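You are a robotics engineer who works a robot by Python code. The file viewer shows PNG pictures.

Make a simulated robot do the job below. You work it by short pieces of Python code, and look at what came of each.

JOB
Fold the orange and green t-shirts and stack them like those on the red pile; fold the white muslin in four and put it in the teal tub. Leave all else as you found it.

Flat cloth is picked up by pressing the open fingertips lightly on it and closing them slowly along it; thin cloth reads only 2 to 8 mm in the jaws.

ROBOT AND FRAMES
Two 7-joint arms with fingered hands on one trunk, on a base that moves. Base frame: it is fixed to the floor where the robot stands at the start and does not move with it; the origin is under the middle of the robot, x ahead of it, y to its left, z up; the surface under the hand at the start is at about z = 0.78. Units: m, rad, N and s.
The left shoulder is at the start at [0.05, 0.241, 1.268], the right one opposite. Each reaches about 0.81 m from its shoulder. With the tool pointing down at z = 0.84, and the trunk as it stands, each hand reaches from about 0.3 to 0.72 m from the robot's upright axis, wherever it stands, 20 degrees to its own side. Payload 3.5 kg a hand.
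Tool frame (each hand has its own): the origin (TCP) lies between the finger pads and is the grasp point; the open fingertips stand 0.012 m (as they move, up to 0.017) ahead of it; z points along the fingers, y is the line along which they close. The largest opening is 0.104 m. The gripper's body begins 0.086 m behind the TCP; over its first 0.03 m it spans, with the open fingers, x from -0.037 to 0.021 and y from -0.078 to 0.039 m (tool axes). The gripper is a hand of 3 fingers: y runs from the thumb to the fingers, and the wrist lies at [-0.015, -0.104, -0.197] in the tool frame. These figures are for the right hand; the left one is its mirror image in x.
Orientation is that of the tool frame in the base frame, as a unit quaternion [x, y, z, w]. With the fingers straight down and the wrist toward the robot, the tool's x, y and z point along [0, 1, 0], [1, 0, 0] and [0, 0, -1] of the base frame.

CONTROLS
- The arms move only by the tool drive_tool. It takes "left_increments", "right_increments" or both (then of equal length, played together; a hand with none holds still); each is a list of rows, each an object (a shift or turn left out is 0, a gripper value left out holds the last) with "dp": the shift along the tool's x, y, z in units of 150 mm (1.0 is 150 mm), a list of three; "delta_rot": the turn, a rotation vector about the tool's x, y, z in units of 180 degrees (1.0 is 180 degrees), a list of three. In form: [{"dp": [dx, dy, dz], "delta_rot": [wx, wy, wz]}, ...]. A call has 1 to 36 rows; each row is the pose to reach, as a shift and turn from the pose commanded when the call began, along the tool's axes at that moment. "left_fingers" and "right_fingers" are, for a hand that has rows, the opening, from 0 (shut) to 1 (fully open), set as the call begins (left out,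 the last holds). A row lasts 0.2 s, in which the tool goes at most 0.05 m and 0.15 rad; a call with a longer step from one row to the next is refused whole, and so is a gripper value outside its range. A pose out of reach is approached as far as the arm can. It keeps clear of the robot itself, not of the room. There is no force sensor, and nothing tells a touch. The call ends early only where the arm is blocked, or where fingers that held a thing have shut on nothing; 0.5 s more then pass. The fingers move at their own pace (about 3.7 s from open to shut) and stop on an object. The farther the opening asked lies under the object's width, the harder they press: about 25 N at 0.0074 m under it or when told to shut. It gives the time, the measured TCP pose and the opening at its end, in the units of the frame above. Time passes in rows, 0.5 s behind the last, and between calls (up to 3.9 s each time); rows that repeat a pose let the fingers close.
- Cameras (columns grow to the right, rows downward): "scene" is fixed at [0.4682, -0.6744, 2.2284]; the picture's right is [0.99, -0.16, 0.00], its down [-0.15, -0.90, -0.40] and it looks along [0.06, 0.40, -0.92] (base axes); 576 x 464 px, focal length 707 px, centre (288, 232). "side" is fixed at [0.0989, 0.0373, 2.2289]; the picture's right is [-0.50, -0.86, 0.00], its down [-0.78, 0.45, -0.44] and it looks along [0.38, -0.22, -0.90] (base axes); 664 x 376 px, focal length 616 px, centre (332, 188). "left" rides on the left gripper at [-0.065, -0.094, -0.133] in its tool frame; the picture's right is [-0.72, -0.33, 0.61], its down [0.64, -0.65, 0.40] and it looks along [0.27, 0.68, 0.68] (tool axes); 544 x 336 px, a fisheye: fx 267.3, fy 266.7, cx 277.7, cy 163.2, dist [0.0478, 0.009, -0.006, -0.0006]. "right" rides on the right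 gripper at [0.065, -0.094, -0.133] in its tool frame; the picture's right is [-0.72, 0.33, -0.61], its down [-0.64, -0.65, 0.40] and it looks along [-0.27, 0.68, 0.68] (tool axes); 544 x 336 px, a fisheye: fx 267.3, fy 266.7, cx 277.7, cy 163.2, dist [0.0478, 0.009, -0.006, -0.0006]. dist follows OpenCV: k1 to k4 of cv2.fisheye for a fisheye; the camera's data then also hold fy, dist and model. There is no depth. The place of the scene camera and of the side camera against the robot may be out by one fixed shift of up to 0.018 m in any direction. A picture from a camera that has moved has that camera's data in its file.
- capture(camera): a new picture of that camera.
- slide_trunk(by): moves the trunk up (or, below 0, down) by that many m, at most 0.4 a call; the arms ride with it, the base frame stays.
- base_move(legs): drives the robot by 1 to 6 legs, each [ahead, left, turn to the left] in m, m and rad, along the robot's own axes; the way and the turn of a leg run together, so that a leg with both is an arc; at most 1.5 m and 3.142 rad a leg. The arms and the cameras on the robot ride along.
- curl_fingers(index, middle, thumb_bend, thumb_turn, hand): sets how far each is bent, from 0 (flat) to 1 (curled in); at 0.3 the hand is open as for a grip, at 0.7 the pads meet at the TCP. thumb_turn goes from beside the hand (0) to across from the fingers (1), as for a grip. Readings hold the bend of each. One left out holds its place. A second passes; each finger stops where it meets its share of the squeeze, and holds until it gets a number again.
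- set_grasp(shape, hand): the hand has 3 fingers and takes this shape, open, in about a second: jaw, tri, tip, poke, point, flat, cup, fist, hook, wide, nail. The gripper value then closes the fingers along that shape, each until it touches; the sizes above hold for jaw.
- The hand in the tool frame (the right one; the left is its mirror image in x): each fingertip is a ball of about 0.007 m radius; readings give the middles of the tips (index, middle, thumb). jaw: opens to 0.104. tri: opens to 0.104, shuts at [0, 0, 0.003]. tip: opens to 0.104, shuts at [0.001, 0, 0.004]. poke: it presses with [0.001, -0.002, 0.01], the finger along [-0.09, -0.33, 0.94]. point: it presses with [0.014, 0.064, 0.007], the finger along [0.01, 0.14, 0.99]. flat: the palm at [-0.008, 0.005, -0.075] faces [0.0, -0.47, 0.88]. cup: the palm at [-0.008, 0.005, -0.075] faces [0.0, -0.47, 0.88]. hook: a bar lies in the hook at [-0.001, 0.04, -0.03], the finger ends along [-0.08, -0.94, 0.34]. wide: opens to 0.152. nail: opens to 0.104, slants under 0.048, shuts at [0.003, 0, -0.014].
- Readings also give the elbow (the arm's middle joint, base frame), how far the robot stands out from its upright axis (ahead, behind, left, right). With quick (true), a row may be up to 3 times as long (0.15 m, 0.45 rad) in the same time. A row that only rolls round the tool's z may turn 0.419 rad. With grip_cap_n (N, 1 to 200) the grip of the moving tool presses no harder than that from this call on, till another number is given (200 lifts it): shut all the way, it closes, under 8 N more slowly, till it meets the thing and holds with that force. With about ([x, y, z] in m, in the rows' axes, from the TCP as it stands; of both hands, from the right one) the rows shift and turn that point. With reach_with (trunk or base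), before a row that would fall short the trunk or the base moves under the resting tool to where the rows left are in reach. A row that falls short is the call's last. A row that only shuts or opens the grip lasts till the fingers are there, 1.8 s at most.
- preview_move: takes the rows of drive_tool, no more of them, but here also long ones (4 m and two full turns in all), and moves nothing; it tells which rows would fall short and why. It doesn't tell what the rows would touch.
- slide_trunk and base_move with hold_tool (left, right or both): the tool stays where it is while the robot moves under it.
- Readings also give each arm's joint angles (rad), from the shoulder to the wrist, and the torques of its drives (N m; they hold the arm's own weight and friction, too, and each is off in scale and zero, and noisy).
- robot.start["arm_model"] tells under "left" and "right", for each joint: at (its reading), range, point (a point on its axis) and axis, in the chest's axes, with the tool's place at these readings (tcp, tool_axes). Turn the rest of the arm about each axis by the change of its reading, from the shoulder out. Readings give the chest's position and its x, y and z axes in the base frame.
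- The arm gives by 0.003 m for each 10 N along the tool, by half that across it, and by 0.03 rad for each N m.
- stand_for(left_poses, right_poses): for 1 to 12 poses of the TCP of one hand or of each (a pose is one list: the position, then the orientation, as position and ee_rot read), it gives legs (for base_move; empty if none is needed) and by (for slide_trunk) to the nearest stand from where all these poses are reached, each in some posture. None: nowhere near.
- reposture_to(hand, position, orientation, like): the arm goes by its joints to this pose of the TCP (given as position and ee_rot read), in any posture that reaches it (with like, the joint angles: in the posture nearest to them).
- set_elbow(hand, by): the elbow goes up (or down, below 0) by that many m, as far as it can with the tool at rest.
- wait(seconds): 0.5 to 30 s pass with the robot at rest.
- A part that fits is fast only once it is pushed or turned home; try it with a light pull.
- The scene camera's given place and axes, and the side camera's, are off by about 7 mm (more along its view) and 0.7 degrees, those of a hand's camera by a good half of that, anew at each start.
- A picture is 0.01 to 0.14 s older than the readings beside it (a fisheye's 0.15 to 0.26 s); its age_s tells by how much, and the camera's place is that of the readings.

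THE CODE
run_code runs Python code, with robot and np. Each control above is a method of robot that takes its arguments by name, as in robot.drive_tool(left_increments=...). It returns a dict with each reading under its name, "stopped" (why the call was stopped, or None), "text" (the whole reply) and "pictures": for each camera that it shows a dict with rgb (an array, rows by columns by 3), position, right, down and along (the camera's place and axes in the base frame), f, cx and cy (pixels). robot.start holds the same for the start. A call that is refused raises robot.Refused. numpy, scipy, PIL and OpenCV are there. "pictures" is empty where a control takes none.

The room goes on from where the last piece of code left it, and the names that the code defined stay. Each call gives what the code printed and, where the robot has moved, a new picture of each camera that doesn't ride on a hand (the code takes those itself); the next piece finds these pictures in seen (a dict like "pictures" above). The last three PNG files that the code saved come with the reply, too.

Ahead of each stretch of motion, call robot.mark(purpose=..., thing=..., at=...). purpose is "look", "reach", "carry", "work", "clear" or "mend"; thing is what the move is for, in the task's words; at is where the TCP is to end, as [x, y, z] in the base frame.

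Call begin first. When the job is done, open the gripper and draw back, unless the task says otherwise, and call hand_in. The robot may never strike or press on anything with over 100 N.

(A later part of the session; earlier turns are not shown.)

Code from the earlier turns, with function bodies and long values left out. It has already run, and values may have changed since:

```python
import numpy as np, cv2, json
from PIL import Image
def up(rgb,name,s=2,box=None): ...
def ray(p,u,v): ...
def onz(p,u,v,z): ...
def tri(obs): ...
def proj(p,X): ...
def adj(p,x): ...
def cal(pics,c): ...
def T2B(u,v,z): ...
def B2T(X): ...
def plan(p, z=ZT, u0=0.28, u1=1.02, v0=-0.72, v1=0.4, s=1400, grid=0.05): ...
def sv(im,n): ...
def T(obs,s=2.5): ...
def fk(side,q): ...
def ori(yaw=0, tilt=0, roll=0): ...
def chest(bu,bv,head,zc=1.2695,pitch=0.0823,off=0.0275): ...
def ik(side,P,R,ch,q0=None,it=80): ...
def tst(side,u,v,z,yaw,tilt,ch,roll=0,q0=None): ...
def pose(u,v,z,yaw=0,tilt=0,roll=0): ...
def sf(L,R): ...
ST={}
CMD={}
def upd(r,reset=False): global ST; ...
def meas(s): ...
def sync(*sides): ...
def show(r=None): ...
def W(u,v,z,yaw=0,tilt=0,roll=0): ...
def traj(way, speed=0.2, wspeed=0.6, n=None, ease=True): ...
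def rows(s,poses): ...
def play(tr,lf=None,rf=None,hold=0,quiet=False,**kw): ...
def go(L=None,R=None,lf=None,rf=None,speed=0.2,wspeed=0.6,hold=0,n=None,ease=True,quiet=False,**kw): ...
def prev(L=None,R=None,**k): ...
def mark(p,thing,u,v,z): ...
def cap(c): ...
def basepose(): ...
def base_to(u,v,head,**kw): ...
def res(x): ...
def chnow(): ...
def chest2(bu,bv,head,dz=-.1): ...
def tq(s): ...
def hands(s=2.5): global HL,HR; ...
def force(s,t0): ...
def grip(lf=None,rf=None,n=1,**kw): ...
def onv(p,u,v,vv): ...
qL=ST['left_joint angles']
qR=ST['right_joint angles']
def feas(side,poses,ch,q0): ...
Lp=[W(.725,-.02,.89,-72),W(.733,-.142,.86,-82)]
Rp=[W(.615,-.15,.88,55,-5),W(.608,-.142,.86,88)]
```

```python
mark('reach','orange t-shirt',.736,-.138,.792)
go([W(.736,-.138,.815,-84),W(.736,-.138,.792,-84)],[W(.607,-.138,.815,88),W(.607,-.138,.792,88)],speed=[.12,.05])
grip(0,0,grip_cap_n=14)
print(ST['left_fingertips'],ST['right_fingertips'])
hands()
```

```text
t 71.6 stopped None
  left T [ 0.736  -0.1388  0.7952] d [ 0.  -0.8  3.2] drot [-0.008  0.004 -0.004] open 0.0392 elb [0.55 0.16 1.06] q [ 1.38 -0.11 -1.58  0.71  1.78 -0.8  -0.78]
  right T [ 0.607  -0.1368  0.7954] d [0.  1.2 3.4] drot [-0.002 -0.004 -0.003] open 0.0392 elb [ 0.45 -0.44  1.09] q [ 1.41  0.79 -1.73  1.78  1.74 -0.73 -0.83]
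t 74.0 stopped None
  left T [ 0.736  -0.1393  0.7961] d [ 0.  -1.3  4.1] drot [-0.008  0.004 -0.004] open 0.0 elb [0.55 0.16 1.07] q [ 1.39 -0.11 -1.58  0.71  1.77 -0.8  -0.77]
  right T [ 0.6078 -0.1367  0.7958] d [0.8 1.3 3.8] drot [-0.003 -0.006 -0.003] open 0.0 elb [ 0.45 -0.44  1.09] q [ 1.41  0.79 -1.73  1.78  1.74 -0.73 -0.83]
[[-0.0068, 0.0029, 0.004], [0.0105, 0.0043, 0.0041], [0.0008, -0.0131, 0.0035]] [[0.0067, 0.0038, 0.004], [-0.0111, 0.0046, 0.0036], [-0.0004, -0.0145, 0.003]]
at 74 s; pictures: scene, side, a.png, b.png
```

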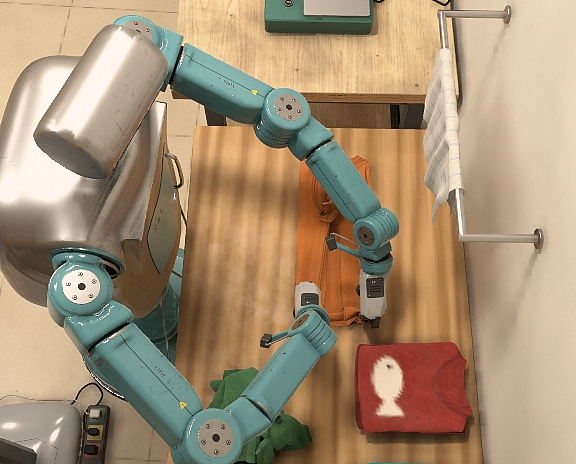

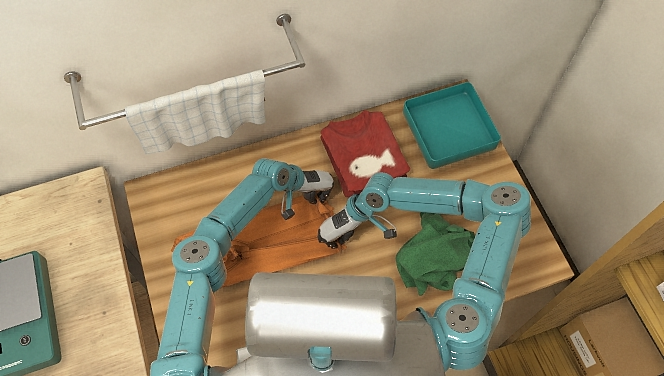

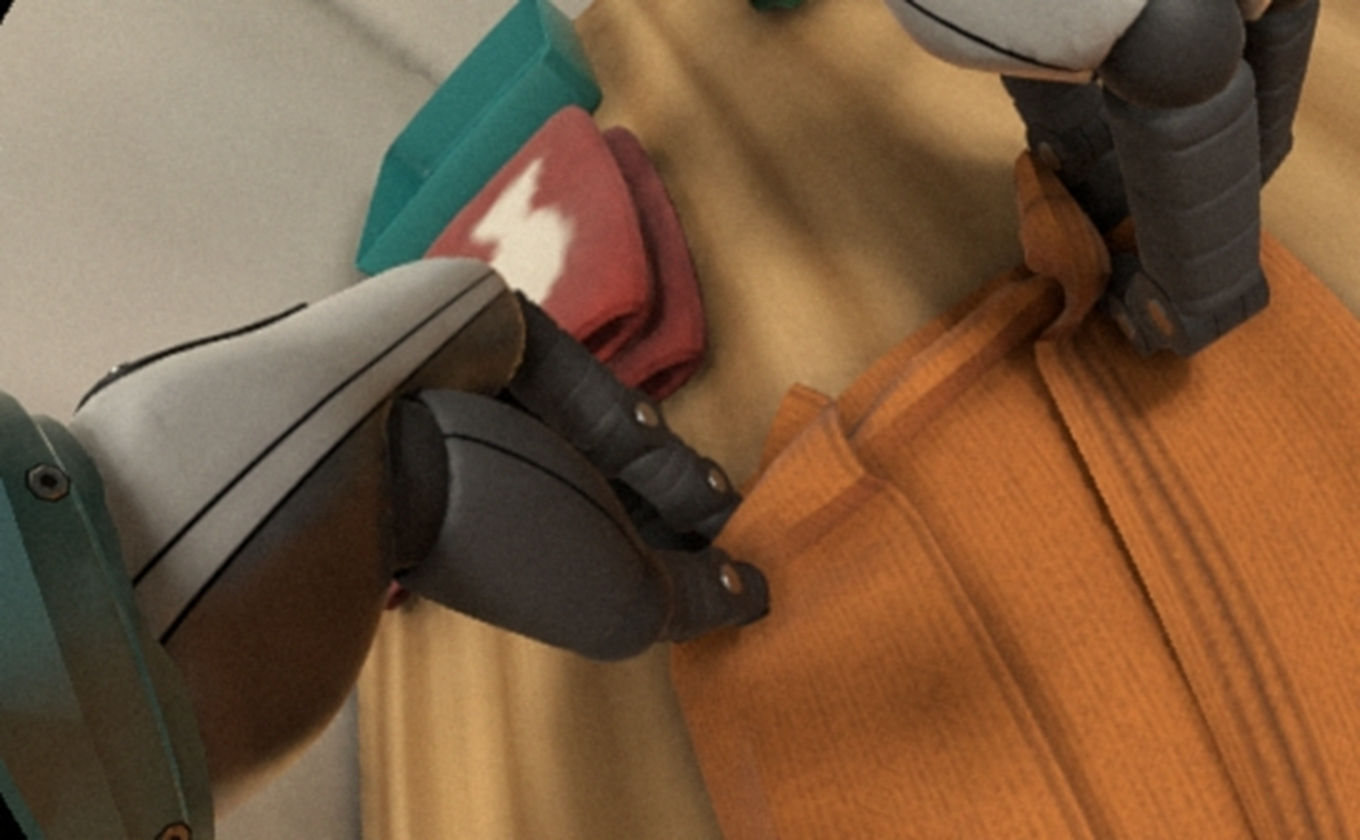

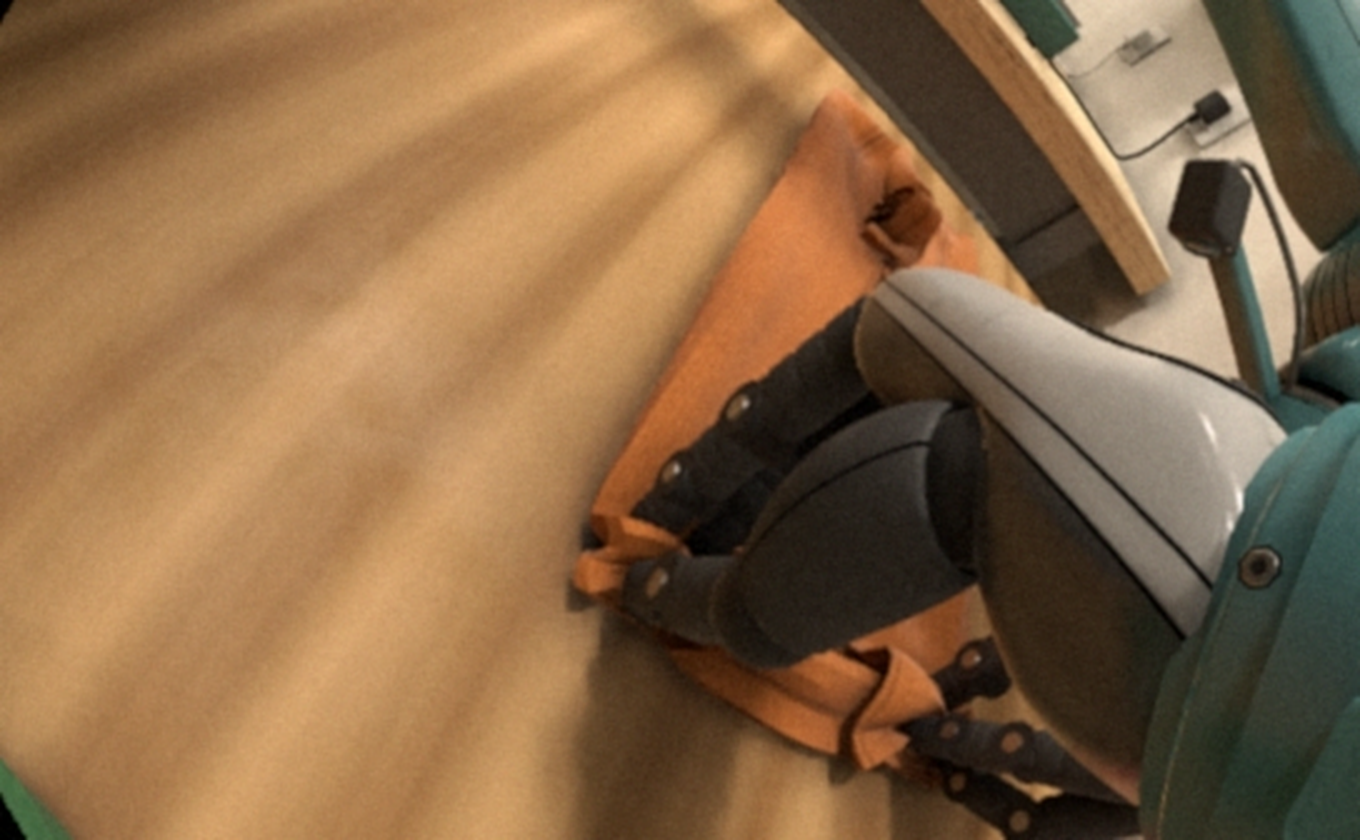

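```python
S=cap('scene');sv(plan(S,z=.787,v0=-.25,v1=.33,u0=.53,u1=.82),'c.png')
mark('work','orange t-shirt',.732,.174,.825)
arc=[(-.128,.828),(-.065,.893),(.022,.928),(.108,.897),(.158,.85),(.174,.826)]
Lp=[W(.736-.004*i/5,v,z,-84-6*i/5,10*i/5) for i,(v,z) in enumerate(arc)]
Rp=[W(.607-.004*i/5,v,z,88,-10*i/5) for i,(v,z) in enumerate(arc)]
prev(Lp,Rp)
go(Lp,Rp,speed=[.08,.13,.13,.13,.1,.06])
print(ST['left_fingertips'],ST['right_fingertips'])
hands()
S=cap('scene');sv(np.vstack([np.array(Image.open('c.png')),plan(S,z=.795,v0=-.25,v1=.33,u0=.53,u1=.82)]),'c.png')
```

```text
12 rows: every row is in reach
left fingertips at the last pose, as now bent (base frame): [[0.744, 0.037, 0.823], [0.761, 0.033, 0.823], [0.753, 0.052, 0.82]]
right fingertips at the last pose, as now bent (base frame): [[0.62, 0.066, 0.822], [0.636, 0.064, 0.821], [0.623, 0.05, 0.825]]
t 78.7 stopped None
  left T [0.732  0.1736 0.8262] d [ 0.  -0.4  0.2] drot [0.002 0.002 0.   ] open 0.0 elb [0.5  0.43 1.07] q [ 1.27  0.8  -1.37  1.28  2.12 -1.02 -1.35]
  right T [0.6024 0.1742 0.8261] d [-0.6  0.2  0.1] drot [-0.005  0.004  0.001] open 0.0 elb [ 0.53 -0.16  1.08] q [ 1.42 -0.23 -1.64  1.16  1.4  -0.99 -0.23]
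[[-0.0068, 0.0029, 0.004], [0.0099, 0.0041, 0.0041], [0.0008, -0.0131, 0.0035]] [[0.0016, 0.0028, 0.0041], [-0.0122, 0.0026, 0.0042], [-0.0032, -0.0134, 0.0031]]
at 79 s; pictures: scene, side, a.png, b.png, c.png
```

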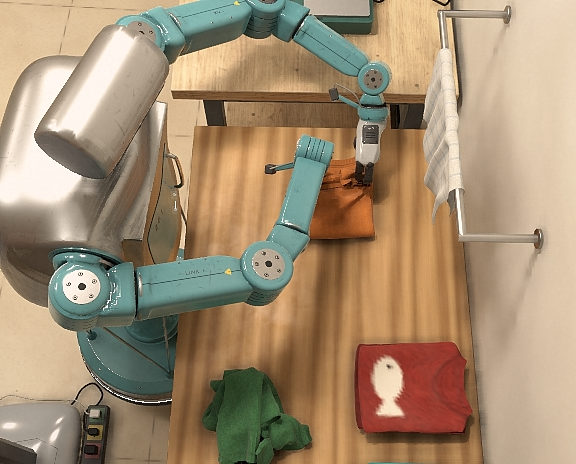

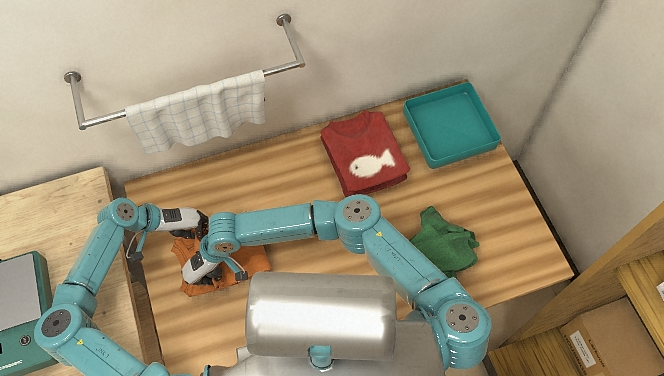

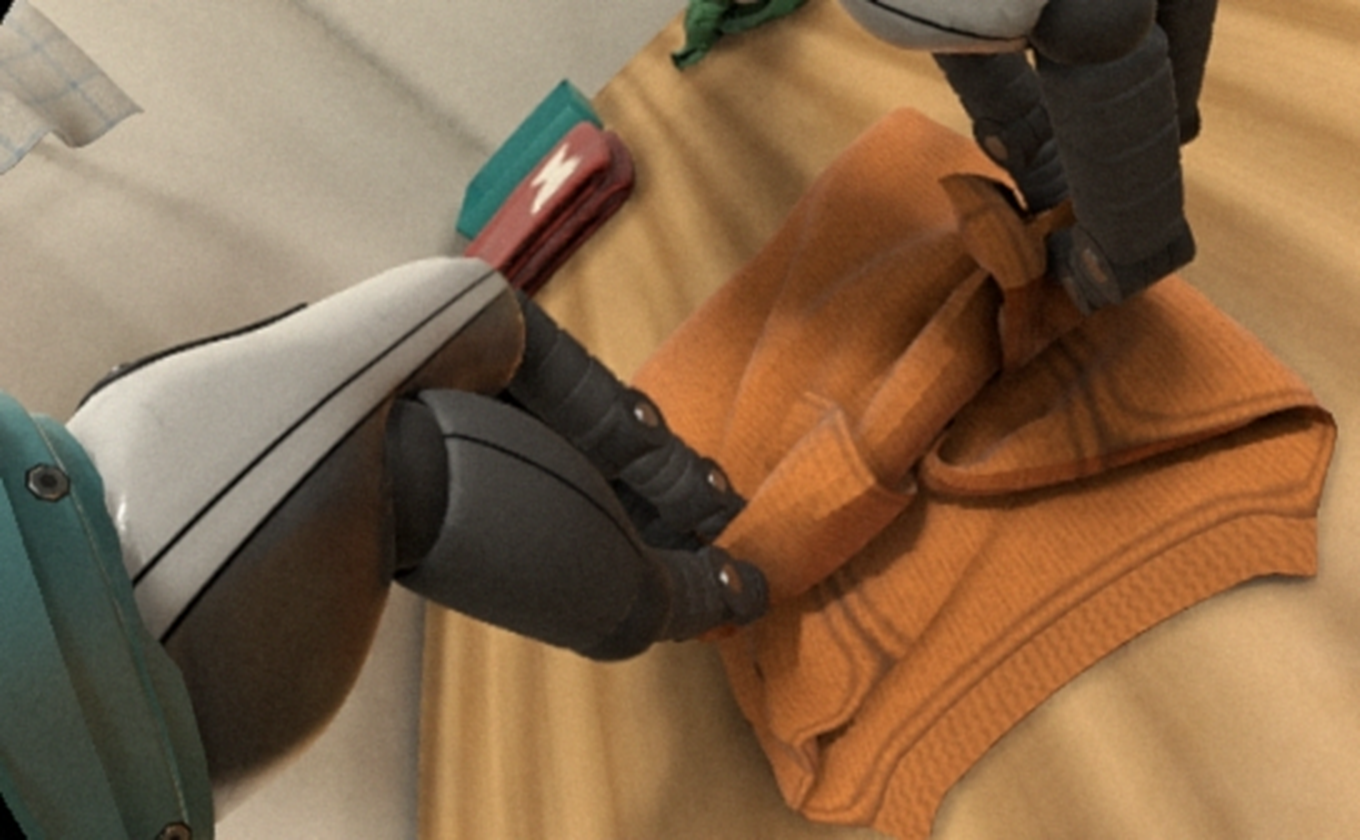

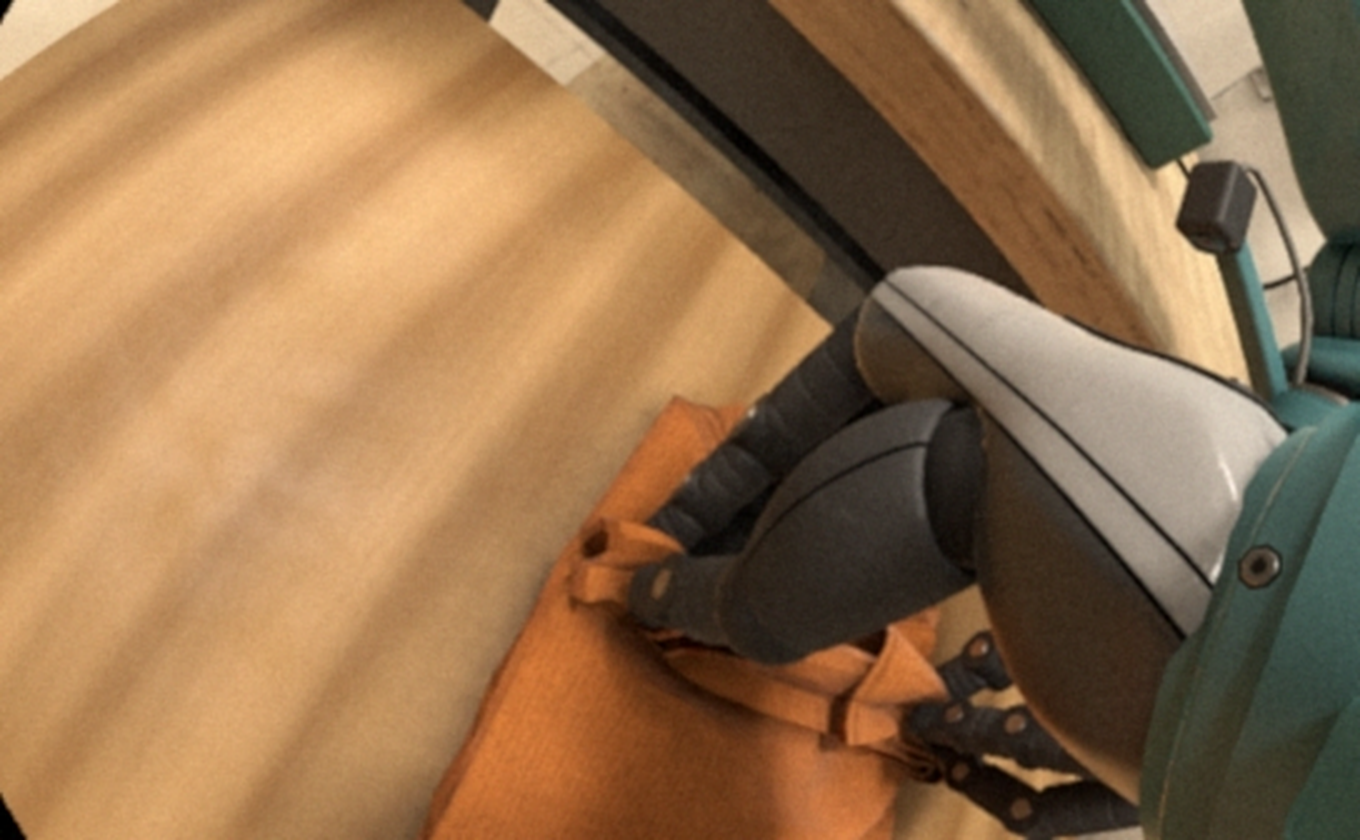

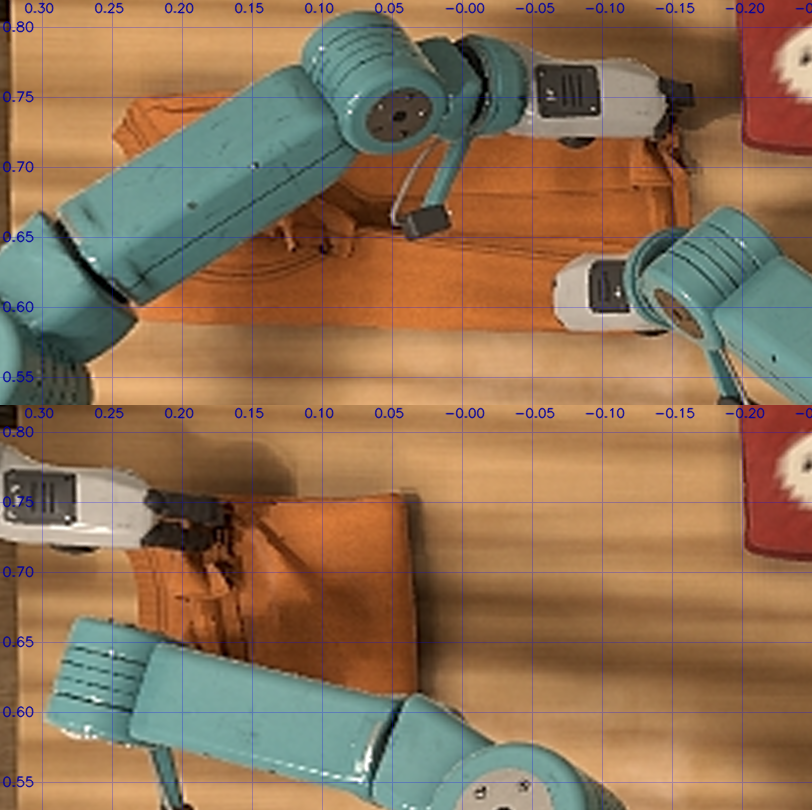

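```python
mark('clear','orange t-shirt',.732,.21,.88)
seq=[(.193,.826),(.212,.834),(.215,.875)]
go([W(.732,v,z,-90,10) for v,z in seq],[W(.603,v,z,88,-10) for v,z in seq],lf=.42,rf=.42,speed=[.014,.04,.1])
hands()
S=cap('scene');sv(plan(S,z=.80,v0=-.1,v1=.33,u0=.53,u1=.82,s=2400),'c.png')
```

```text
t 82.6 stopped None
  left T [0.7316 0.2153 0.875 ] d [-0.4  0.3  0. ] drot [ 0.004  0.002 -0.002] open 0.0428 elb [0.49 0.45 1.1 ] q [ 1.34  0.91 -1.34  1.33  2.16 -1.13 -1.34]
  right T [0.603  0.2151 0.8753] d [-0.   0.1  0.3] drot [0.003 0.003 0.003] open 0.0446 elb [ 0.52 -0.11  1.1 ] q [ 1.49 -0.38 -1.56  1.    1.44 -1.08 -0.25]
at 83 s; pictures: scene, side, a.png, b.png, c.png
```

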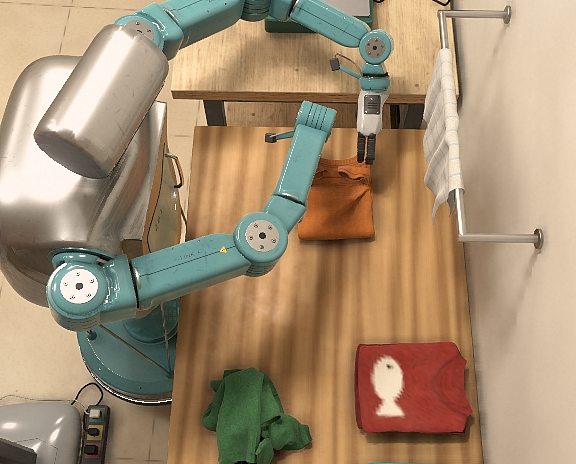

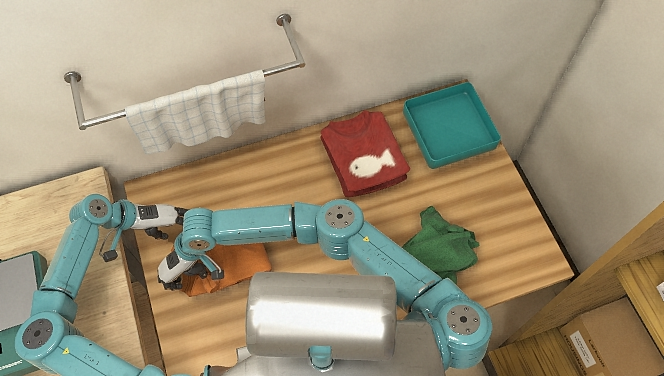

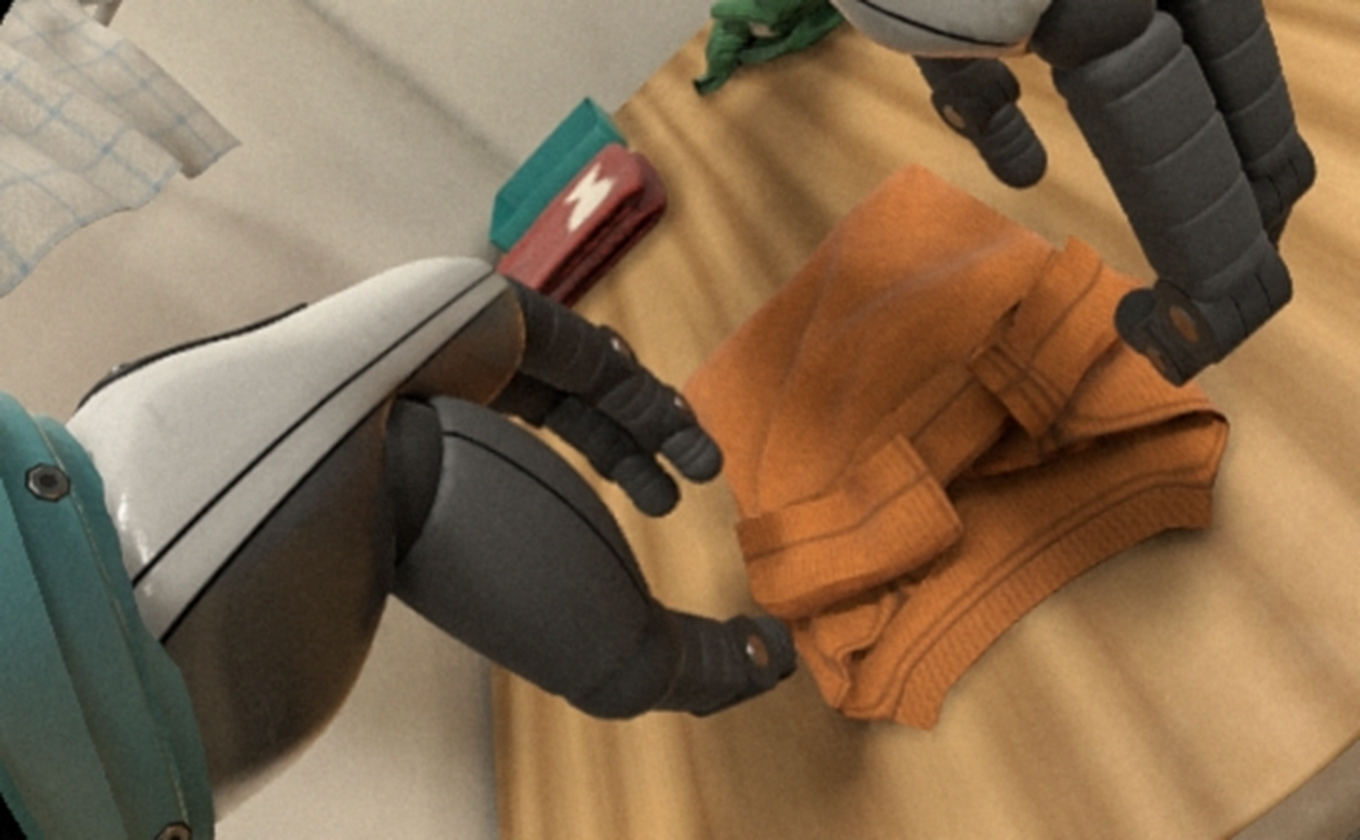

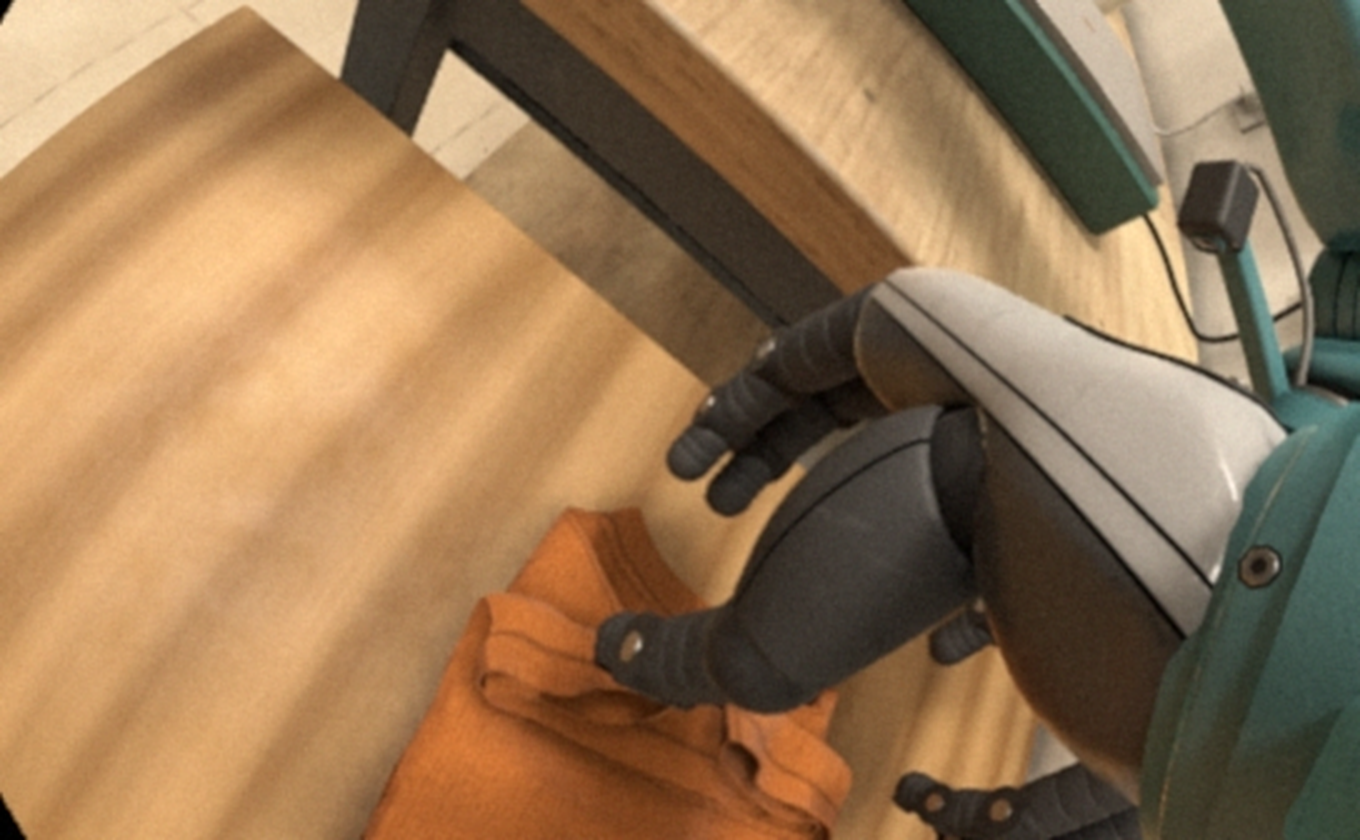

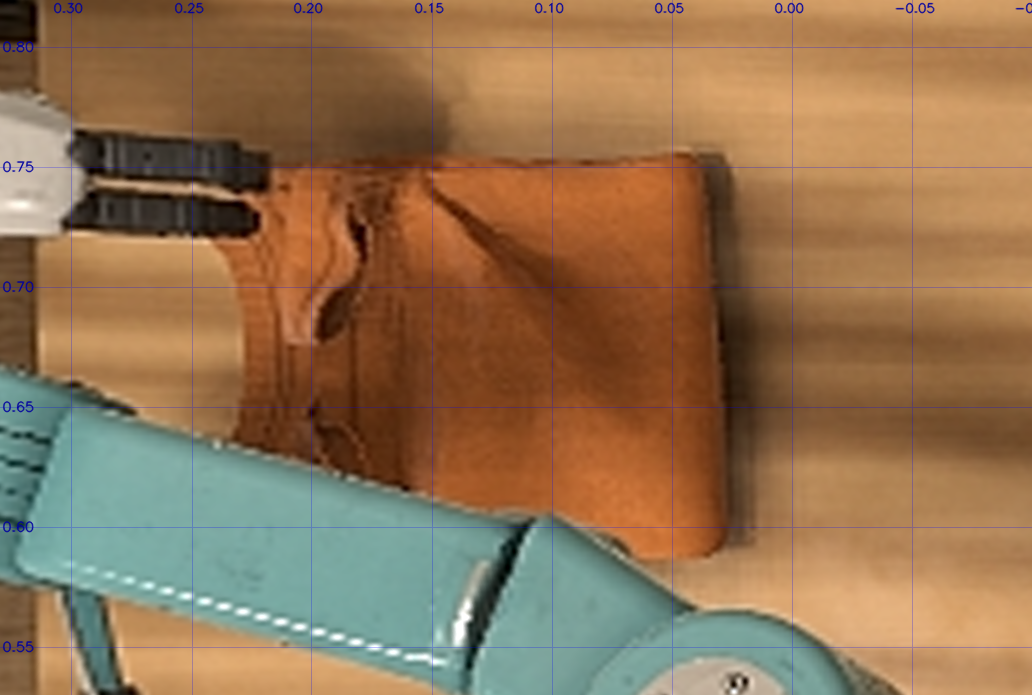

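```python
def pair(cu,cv,z,phi,half,a,b,tl,tr=None):
    # two hands side by side, facing phi; left yawed -a, right +b
    n=np.array([-np.sin(np.radians(phi)),np.cos(np.radians(phi))])*half
    return (cu+n[0],cv+n[1],z,phi-a,tl),(cu-n[0],cv-n[1],z,phi+b,tl if tr is None else tr)
def WW(lst): return [W(*p[0]) for p in lst],[W(*p[1]) for p in lst]
for a,b in((10,35),(20,25),(5,45)):
    g=[pair(.673,.04,.87,-90,.062,a,b,-12),pair(.673,.04,.80,-90,.062,a,b,-12),pair(.673,.06,.92,-90,.062,a,b,0),pair(.673,.04,1.06,-80,.062,a,b,10),pair(.70,-.08,1.08,-35,.062,a,b,25)]
    Lp,Rp=WW(g);Lp=[W(.74,.13,.89,-95,0)]+Lp;Rp=[W(.58,.08,.90,15,-5)]+Rp
    print(a,b);prev(Lp,Rp)
for bb in [(.187,.011,-4.2),(.187,-.02,-12),(.187,-.04,-14),(.187,-.04,-18)]:
    c2=chest2(*bb)
    g=[pair(.915,-.292,1.04,0,.062,15,25,35),pair(.83,-.292,.94,0,.062,15,25,35),pair(.73,-.292,.845,0,.062,15,25,32)]
    print(bb,feas('left',[p[0] for p in g],c2,qL),'|',feas('right',[p[1] for p in g],c2,qR))
```

```text
10 35
40 rows: every row is in reach
left fingertips at the last pose, as now bent (base frame): [[0.729, -0.187, 1.089], [0.743, -0.178, 1.089], [0.704, -0.14, 1.065]]
right fingertips at the last pose, as now bent (base frame): [[0.658, -0.247, 1.09], [0.656, -0.264, 1.089], [0.605, -0.243, 1.065]]
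20 25
41 rows: every row is in reach
left fingertips at the last pose, as now bent (base frame): [[0.725, -0.189, 1.089], [0.74, -0.182, 1.089], [0.708, -0.137, 1.065]]
right fingertips at the last pose, as now bent (base frame): [[0.658, -0.252, 1.09], [0.653, -0.268, 1.089], [0.606, -0.239, 1.065]]
5 45
38 rows: every row is in reach
left fingertips at the last pose, as now bent (base frame): [[0.732, -0.186, 1.089], [0.745, -0.175, 1.089], [0.702, -0.141, 1.065]]
right fingertips at the last pose, as now bent (base frame): [[0.658, -0.242, 1.09], [0.658, -0.259, 1.089], [0.604, -0.248, 1.065]]
(0.187, 0.011, -4.2) 0.219/-0.38/0.05 0.006/-0.38/0.76 0.000/-0.33/1.04 | 0.000/0.77/0.96 0.000/1.02/1.40 0.000/1.14/1.65
(0.187, -0.02, -12) 0.000/-0.10/0.85 0.000/-0.01/1.23 0.000/-0.03/1.39 | 0.000/0.45/0.76 0.000/0.76/1.31 0.000/0.97/1.61
(0.187, -0.04, -14) 0.000/0.06/1.05 0.000/0.11/1.38 0.000/0.08/1.52 | 0.000/0.36/0.74 0.000/0.69/1.30 0.000/0.89/1.61
(0.187, -0.04, -18) 0.000/0.19/1.19 0.000/0.22/1.48 0.000/0.17/1.60 | 0.000/0.14/0.44 0.000/0.54/1.19 0.000/0.78/1.53
at 83 s; pictures: scene, side
```

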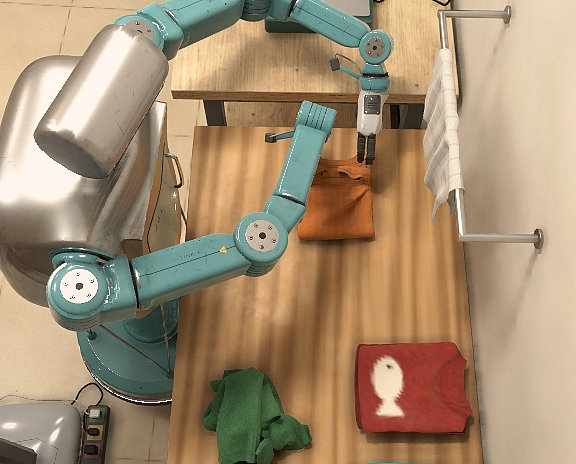

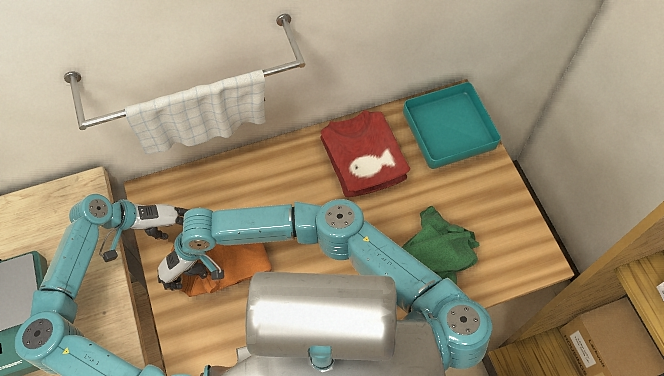

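```python
SPH=np.array([(0,.03,-.02,.02),(0,.04,-.055,.022),(0,-.03,-.02,.014),(0,-.04,-.06,.022),(-.005,.015,-.09,.032),(-.008,-.02,-.11,.035),(-.012,-.05,-.14,.038),(-.015,-.08,-.17,.045),(-.015,-.104,-.197,.05),(.068,-.10,-.142,.023),(.04,-.09,-.155,.012)])
def sph(s,pr):
    c=SPH[:,:3]*([-1,1,1] if s=='left' else [1,1,1]);return B2T(pr[0]+c@pr[1].T),SPH[:,3]
def boxd(c,lo,hi): return np.linalg.norm(np.maximum(0,np.maximum(np.array(lo)-c,c-np.array(hi))),axis=1)
BOX={'muslin':((.80,-.07,1.04),(.87,.225,1.235)),'rail':((.826,-.155,1.21),(.845,.30,1.232)),'bracket':((.826,-.155,1.21),(.96,-.135,1.232)),'wall':((.955,-2,0),(2,2,3)),'bench':((.3,.34,0),(1,2,.905))}
def clear(L=None,R=None,**k):
    way={}
    if L: way['left']=L
    if R: way['right']=R
    tr=traj(way,**k);N=len(next(iter(tr.values())));out={}
    for i in range(N):
        sp={s:sph(s,tr[s][i] if s in tr else CMD[s]) for s in('left','right')}
        d=(np.linalg.norm(sp['left'][0][:,None]-sp['right'][0][None],axis=2)-SPH[:,3][:,None]-SPH[:,3][None]).min()
        out['hands']=min(out.get('hands',(9,0)),(d,i))
        for s in tr:
            for n,(lo,hi) in BOX.items(): out[s[0]+' '+n]=min(out.get(s[0]+' '+n,(9,0)),((boxd(sp[s][0],lo,hi)-sp[s][1]).min(),i))
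    print(N,{k:(round(float(v[0]),3),v[1]) for k,v in out.items() if v[0]<.06})
Lp=[W(.742,.15,.885,-97,0),W(.735,.048,.86,-104,-12)];Rp=[W(.575,.10,.895,15,-5),W(.612,.038,.86,-60,-12)]
clear(Lp,Rp)
mark('reach','orange t-shirt',.735,.048,.86)
go(Lp,Rp,lf=.33,rf=.33,wspeed=.7)
hands()
S=cap('scene')
sv(np.hstack([plan(c,z=.795,v0=-.02,v1=.14,u0=.56,u1=.79,s=3200,grid=.02) for c in(HL,HR,S)]),'c.png')
```

```text
23 {'hands': (0.003, 22), 'l muslin': (-0.02, 13), 'l bench': (0.059, 0)}
t 87.0 stopped None
  left T [0.7347 0.0475 0.8604] d [-0.3 -0.5  0.4] drot [-0.003 -0.004 -0.005] open 0.0346 elb [0.57 0.3  1.11] q [ 1.55  0.36 -1.57  1.2   1.8  -1.19 -0.99]
  right T [0.6116 0.0383 0.86  ] d [-0.4  0.3  0. ] drot [-0.001 -0.005 -0.002] open 0.0346 elb [ 0.54 -0.19  1.09] q [ 1.46 -0.11 -1.6   1.51  1.08 -1.92  2.56]
at 87 s; pictures: scene, side, a.png, b.png, c.png
```

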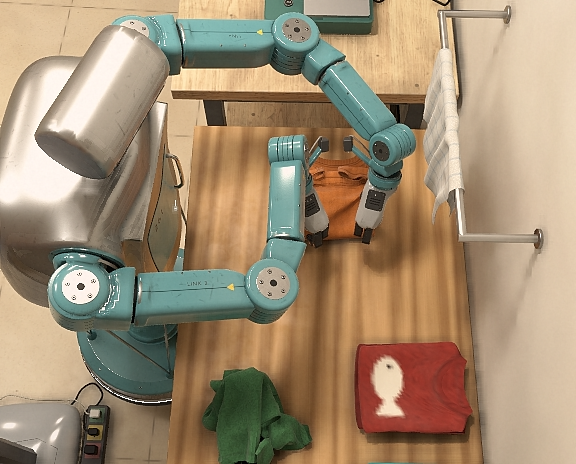

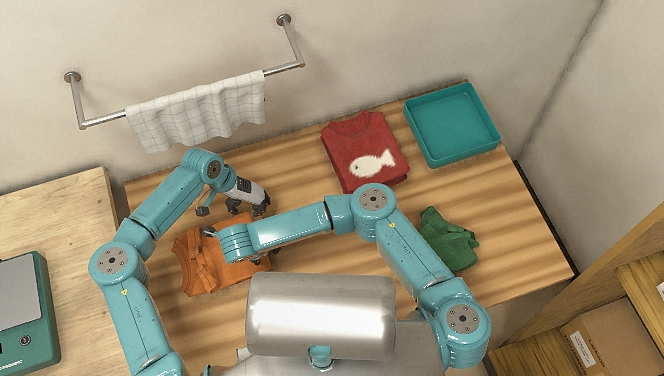

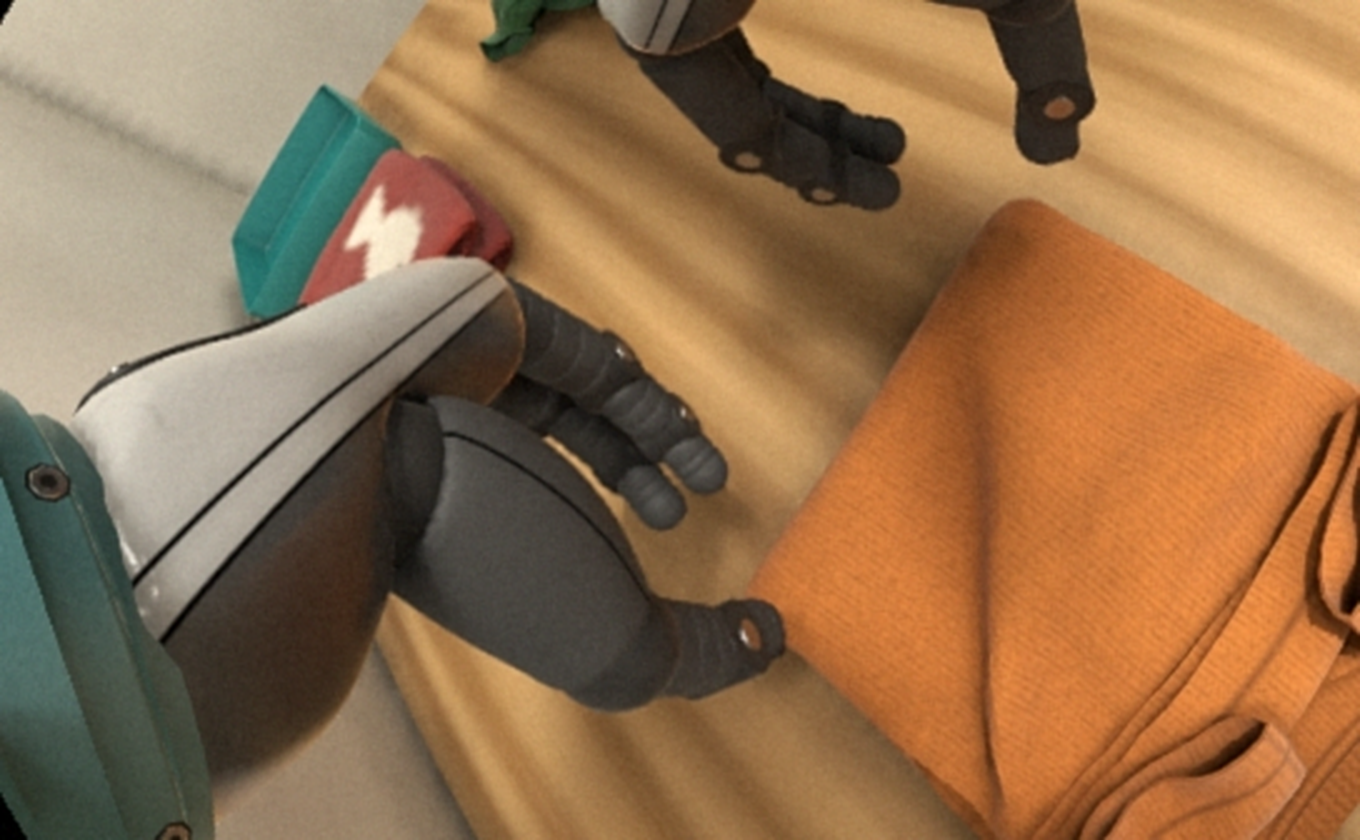

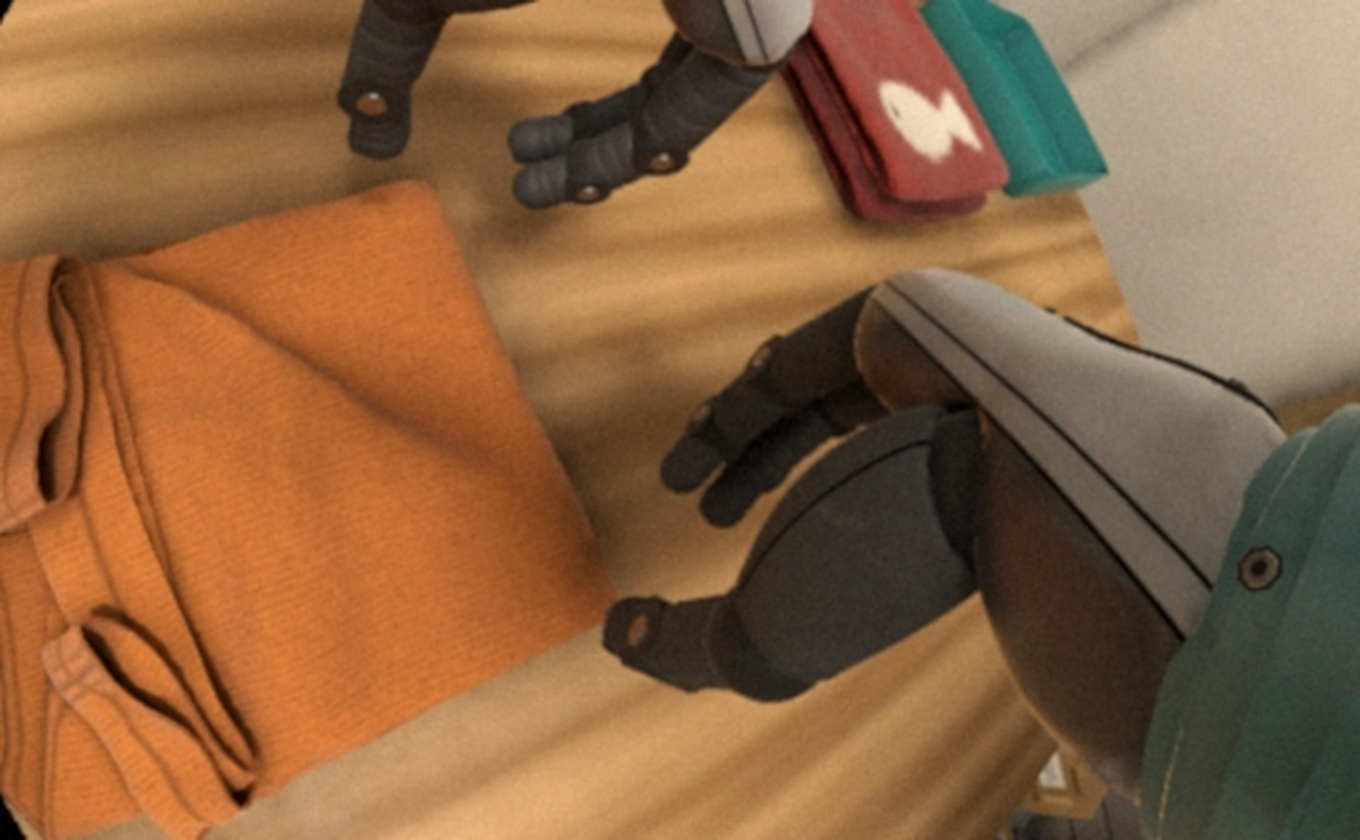

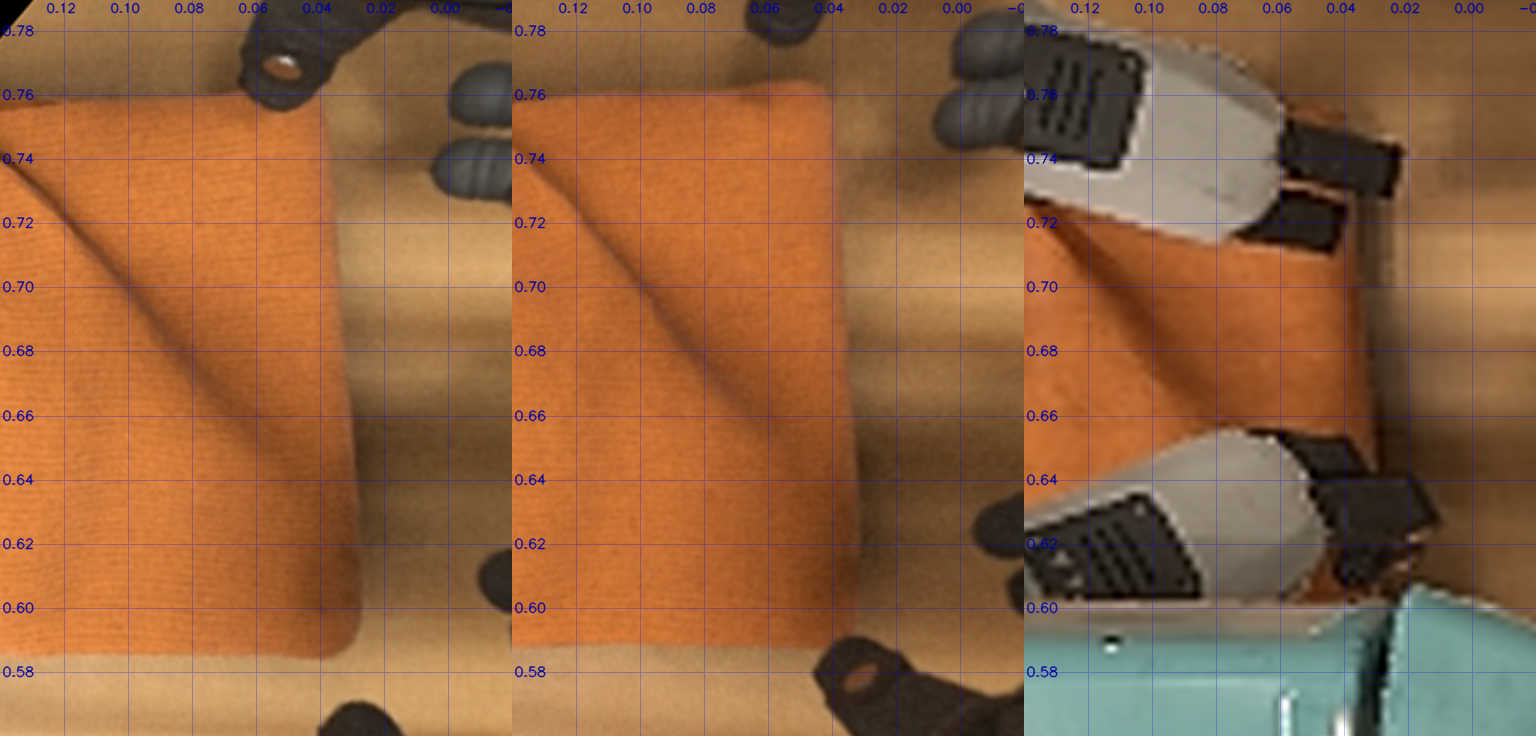

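```python
mark('reach','orange t-shirt',.735,.05,.797)
go([W(.735,.049,.82,-104,-12),W(.735,.049,.797,-104,-12)],[W(.614,.036,.82,-60,-12),W(.614,.036,.797,-60,-12)],speed=[.1,.05])
go([W(.737,.06,.7935,-104,-12)],[W(.609,.046,.7935,-60,-12)],lf=0,rf=0,n=7,ease=False,hold=2,grip_cap_n=16)
print(ST['left_fingertips'],ST['right_fingertips'])
hands()
```

```text
t 88.6 stopped None
  left T [0.7347 0.0488 0.7972] d [-0.3 -0.2  0.2] drot [-0.003 -0.004 -0.005] open 0.0346 elb [0.57 0.29 1.08] q [ 1.44  0.32 -1.61  1.08  1.78 -1.1  -1.09]
  right T [0.6141 0.0361 0.7974] d [0.1 0.1 0.4] drot [-0.002 -0.003 -0.004] open 0.0346 elb [ 0.53 -0.19  1.06] q [ 1.36 -0.12 -1.69  1.41  0.97 -1.81  2.53]
t 91.0 stopped None
  left T [0.7354 0.0591 0.7962] d [-1.6 -0.9  2.7] drot [-0.003 -0.002 -0.004] open 0.0 elb [0.57 0.3  1.08] q [ 1.44  0.34 -1.6   1.09  1.78 -1.11 -1.11]
  right T [0.6095 0.0461 0.7961] d [0.5 0.1 2.6] drot [-0.003  0.003 -0.001] open 0.0 elb [ 0.52 -0.18  1.05] q [ 1.32 -0.14 -1.66  1.39  0.92 -1.84  2.52]
[[-0.0011, 0.0046, 0.0033], [0.0123, 0.0044, 0.0039], [0.0009, -0.0137, 0.0044]] [[0.0025, 0.0041, 0.0038], [-0.0112, 0.0017, 0.004], [-0.0003, -0.0152, 0.0034]]
at 91 s; pictures: scene, side, a.png, b.png
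```

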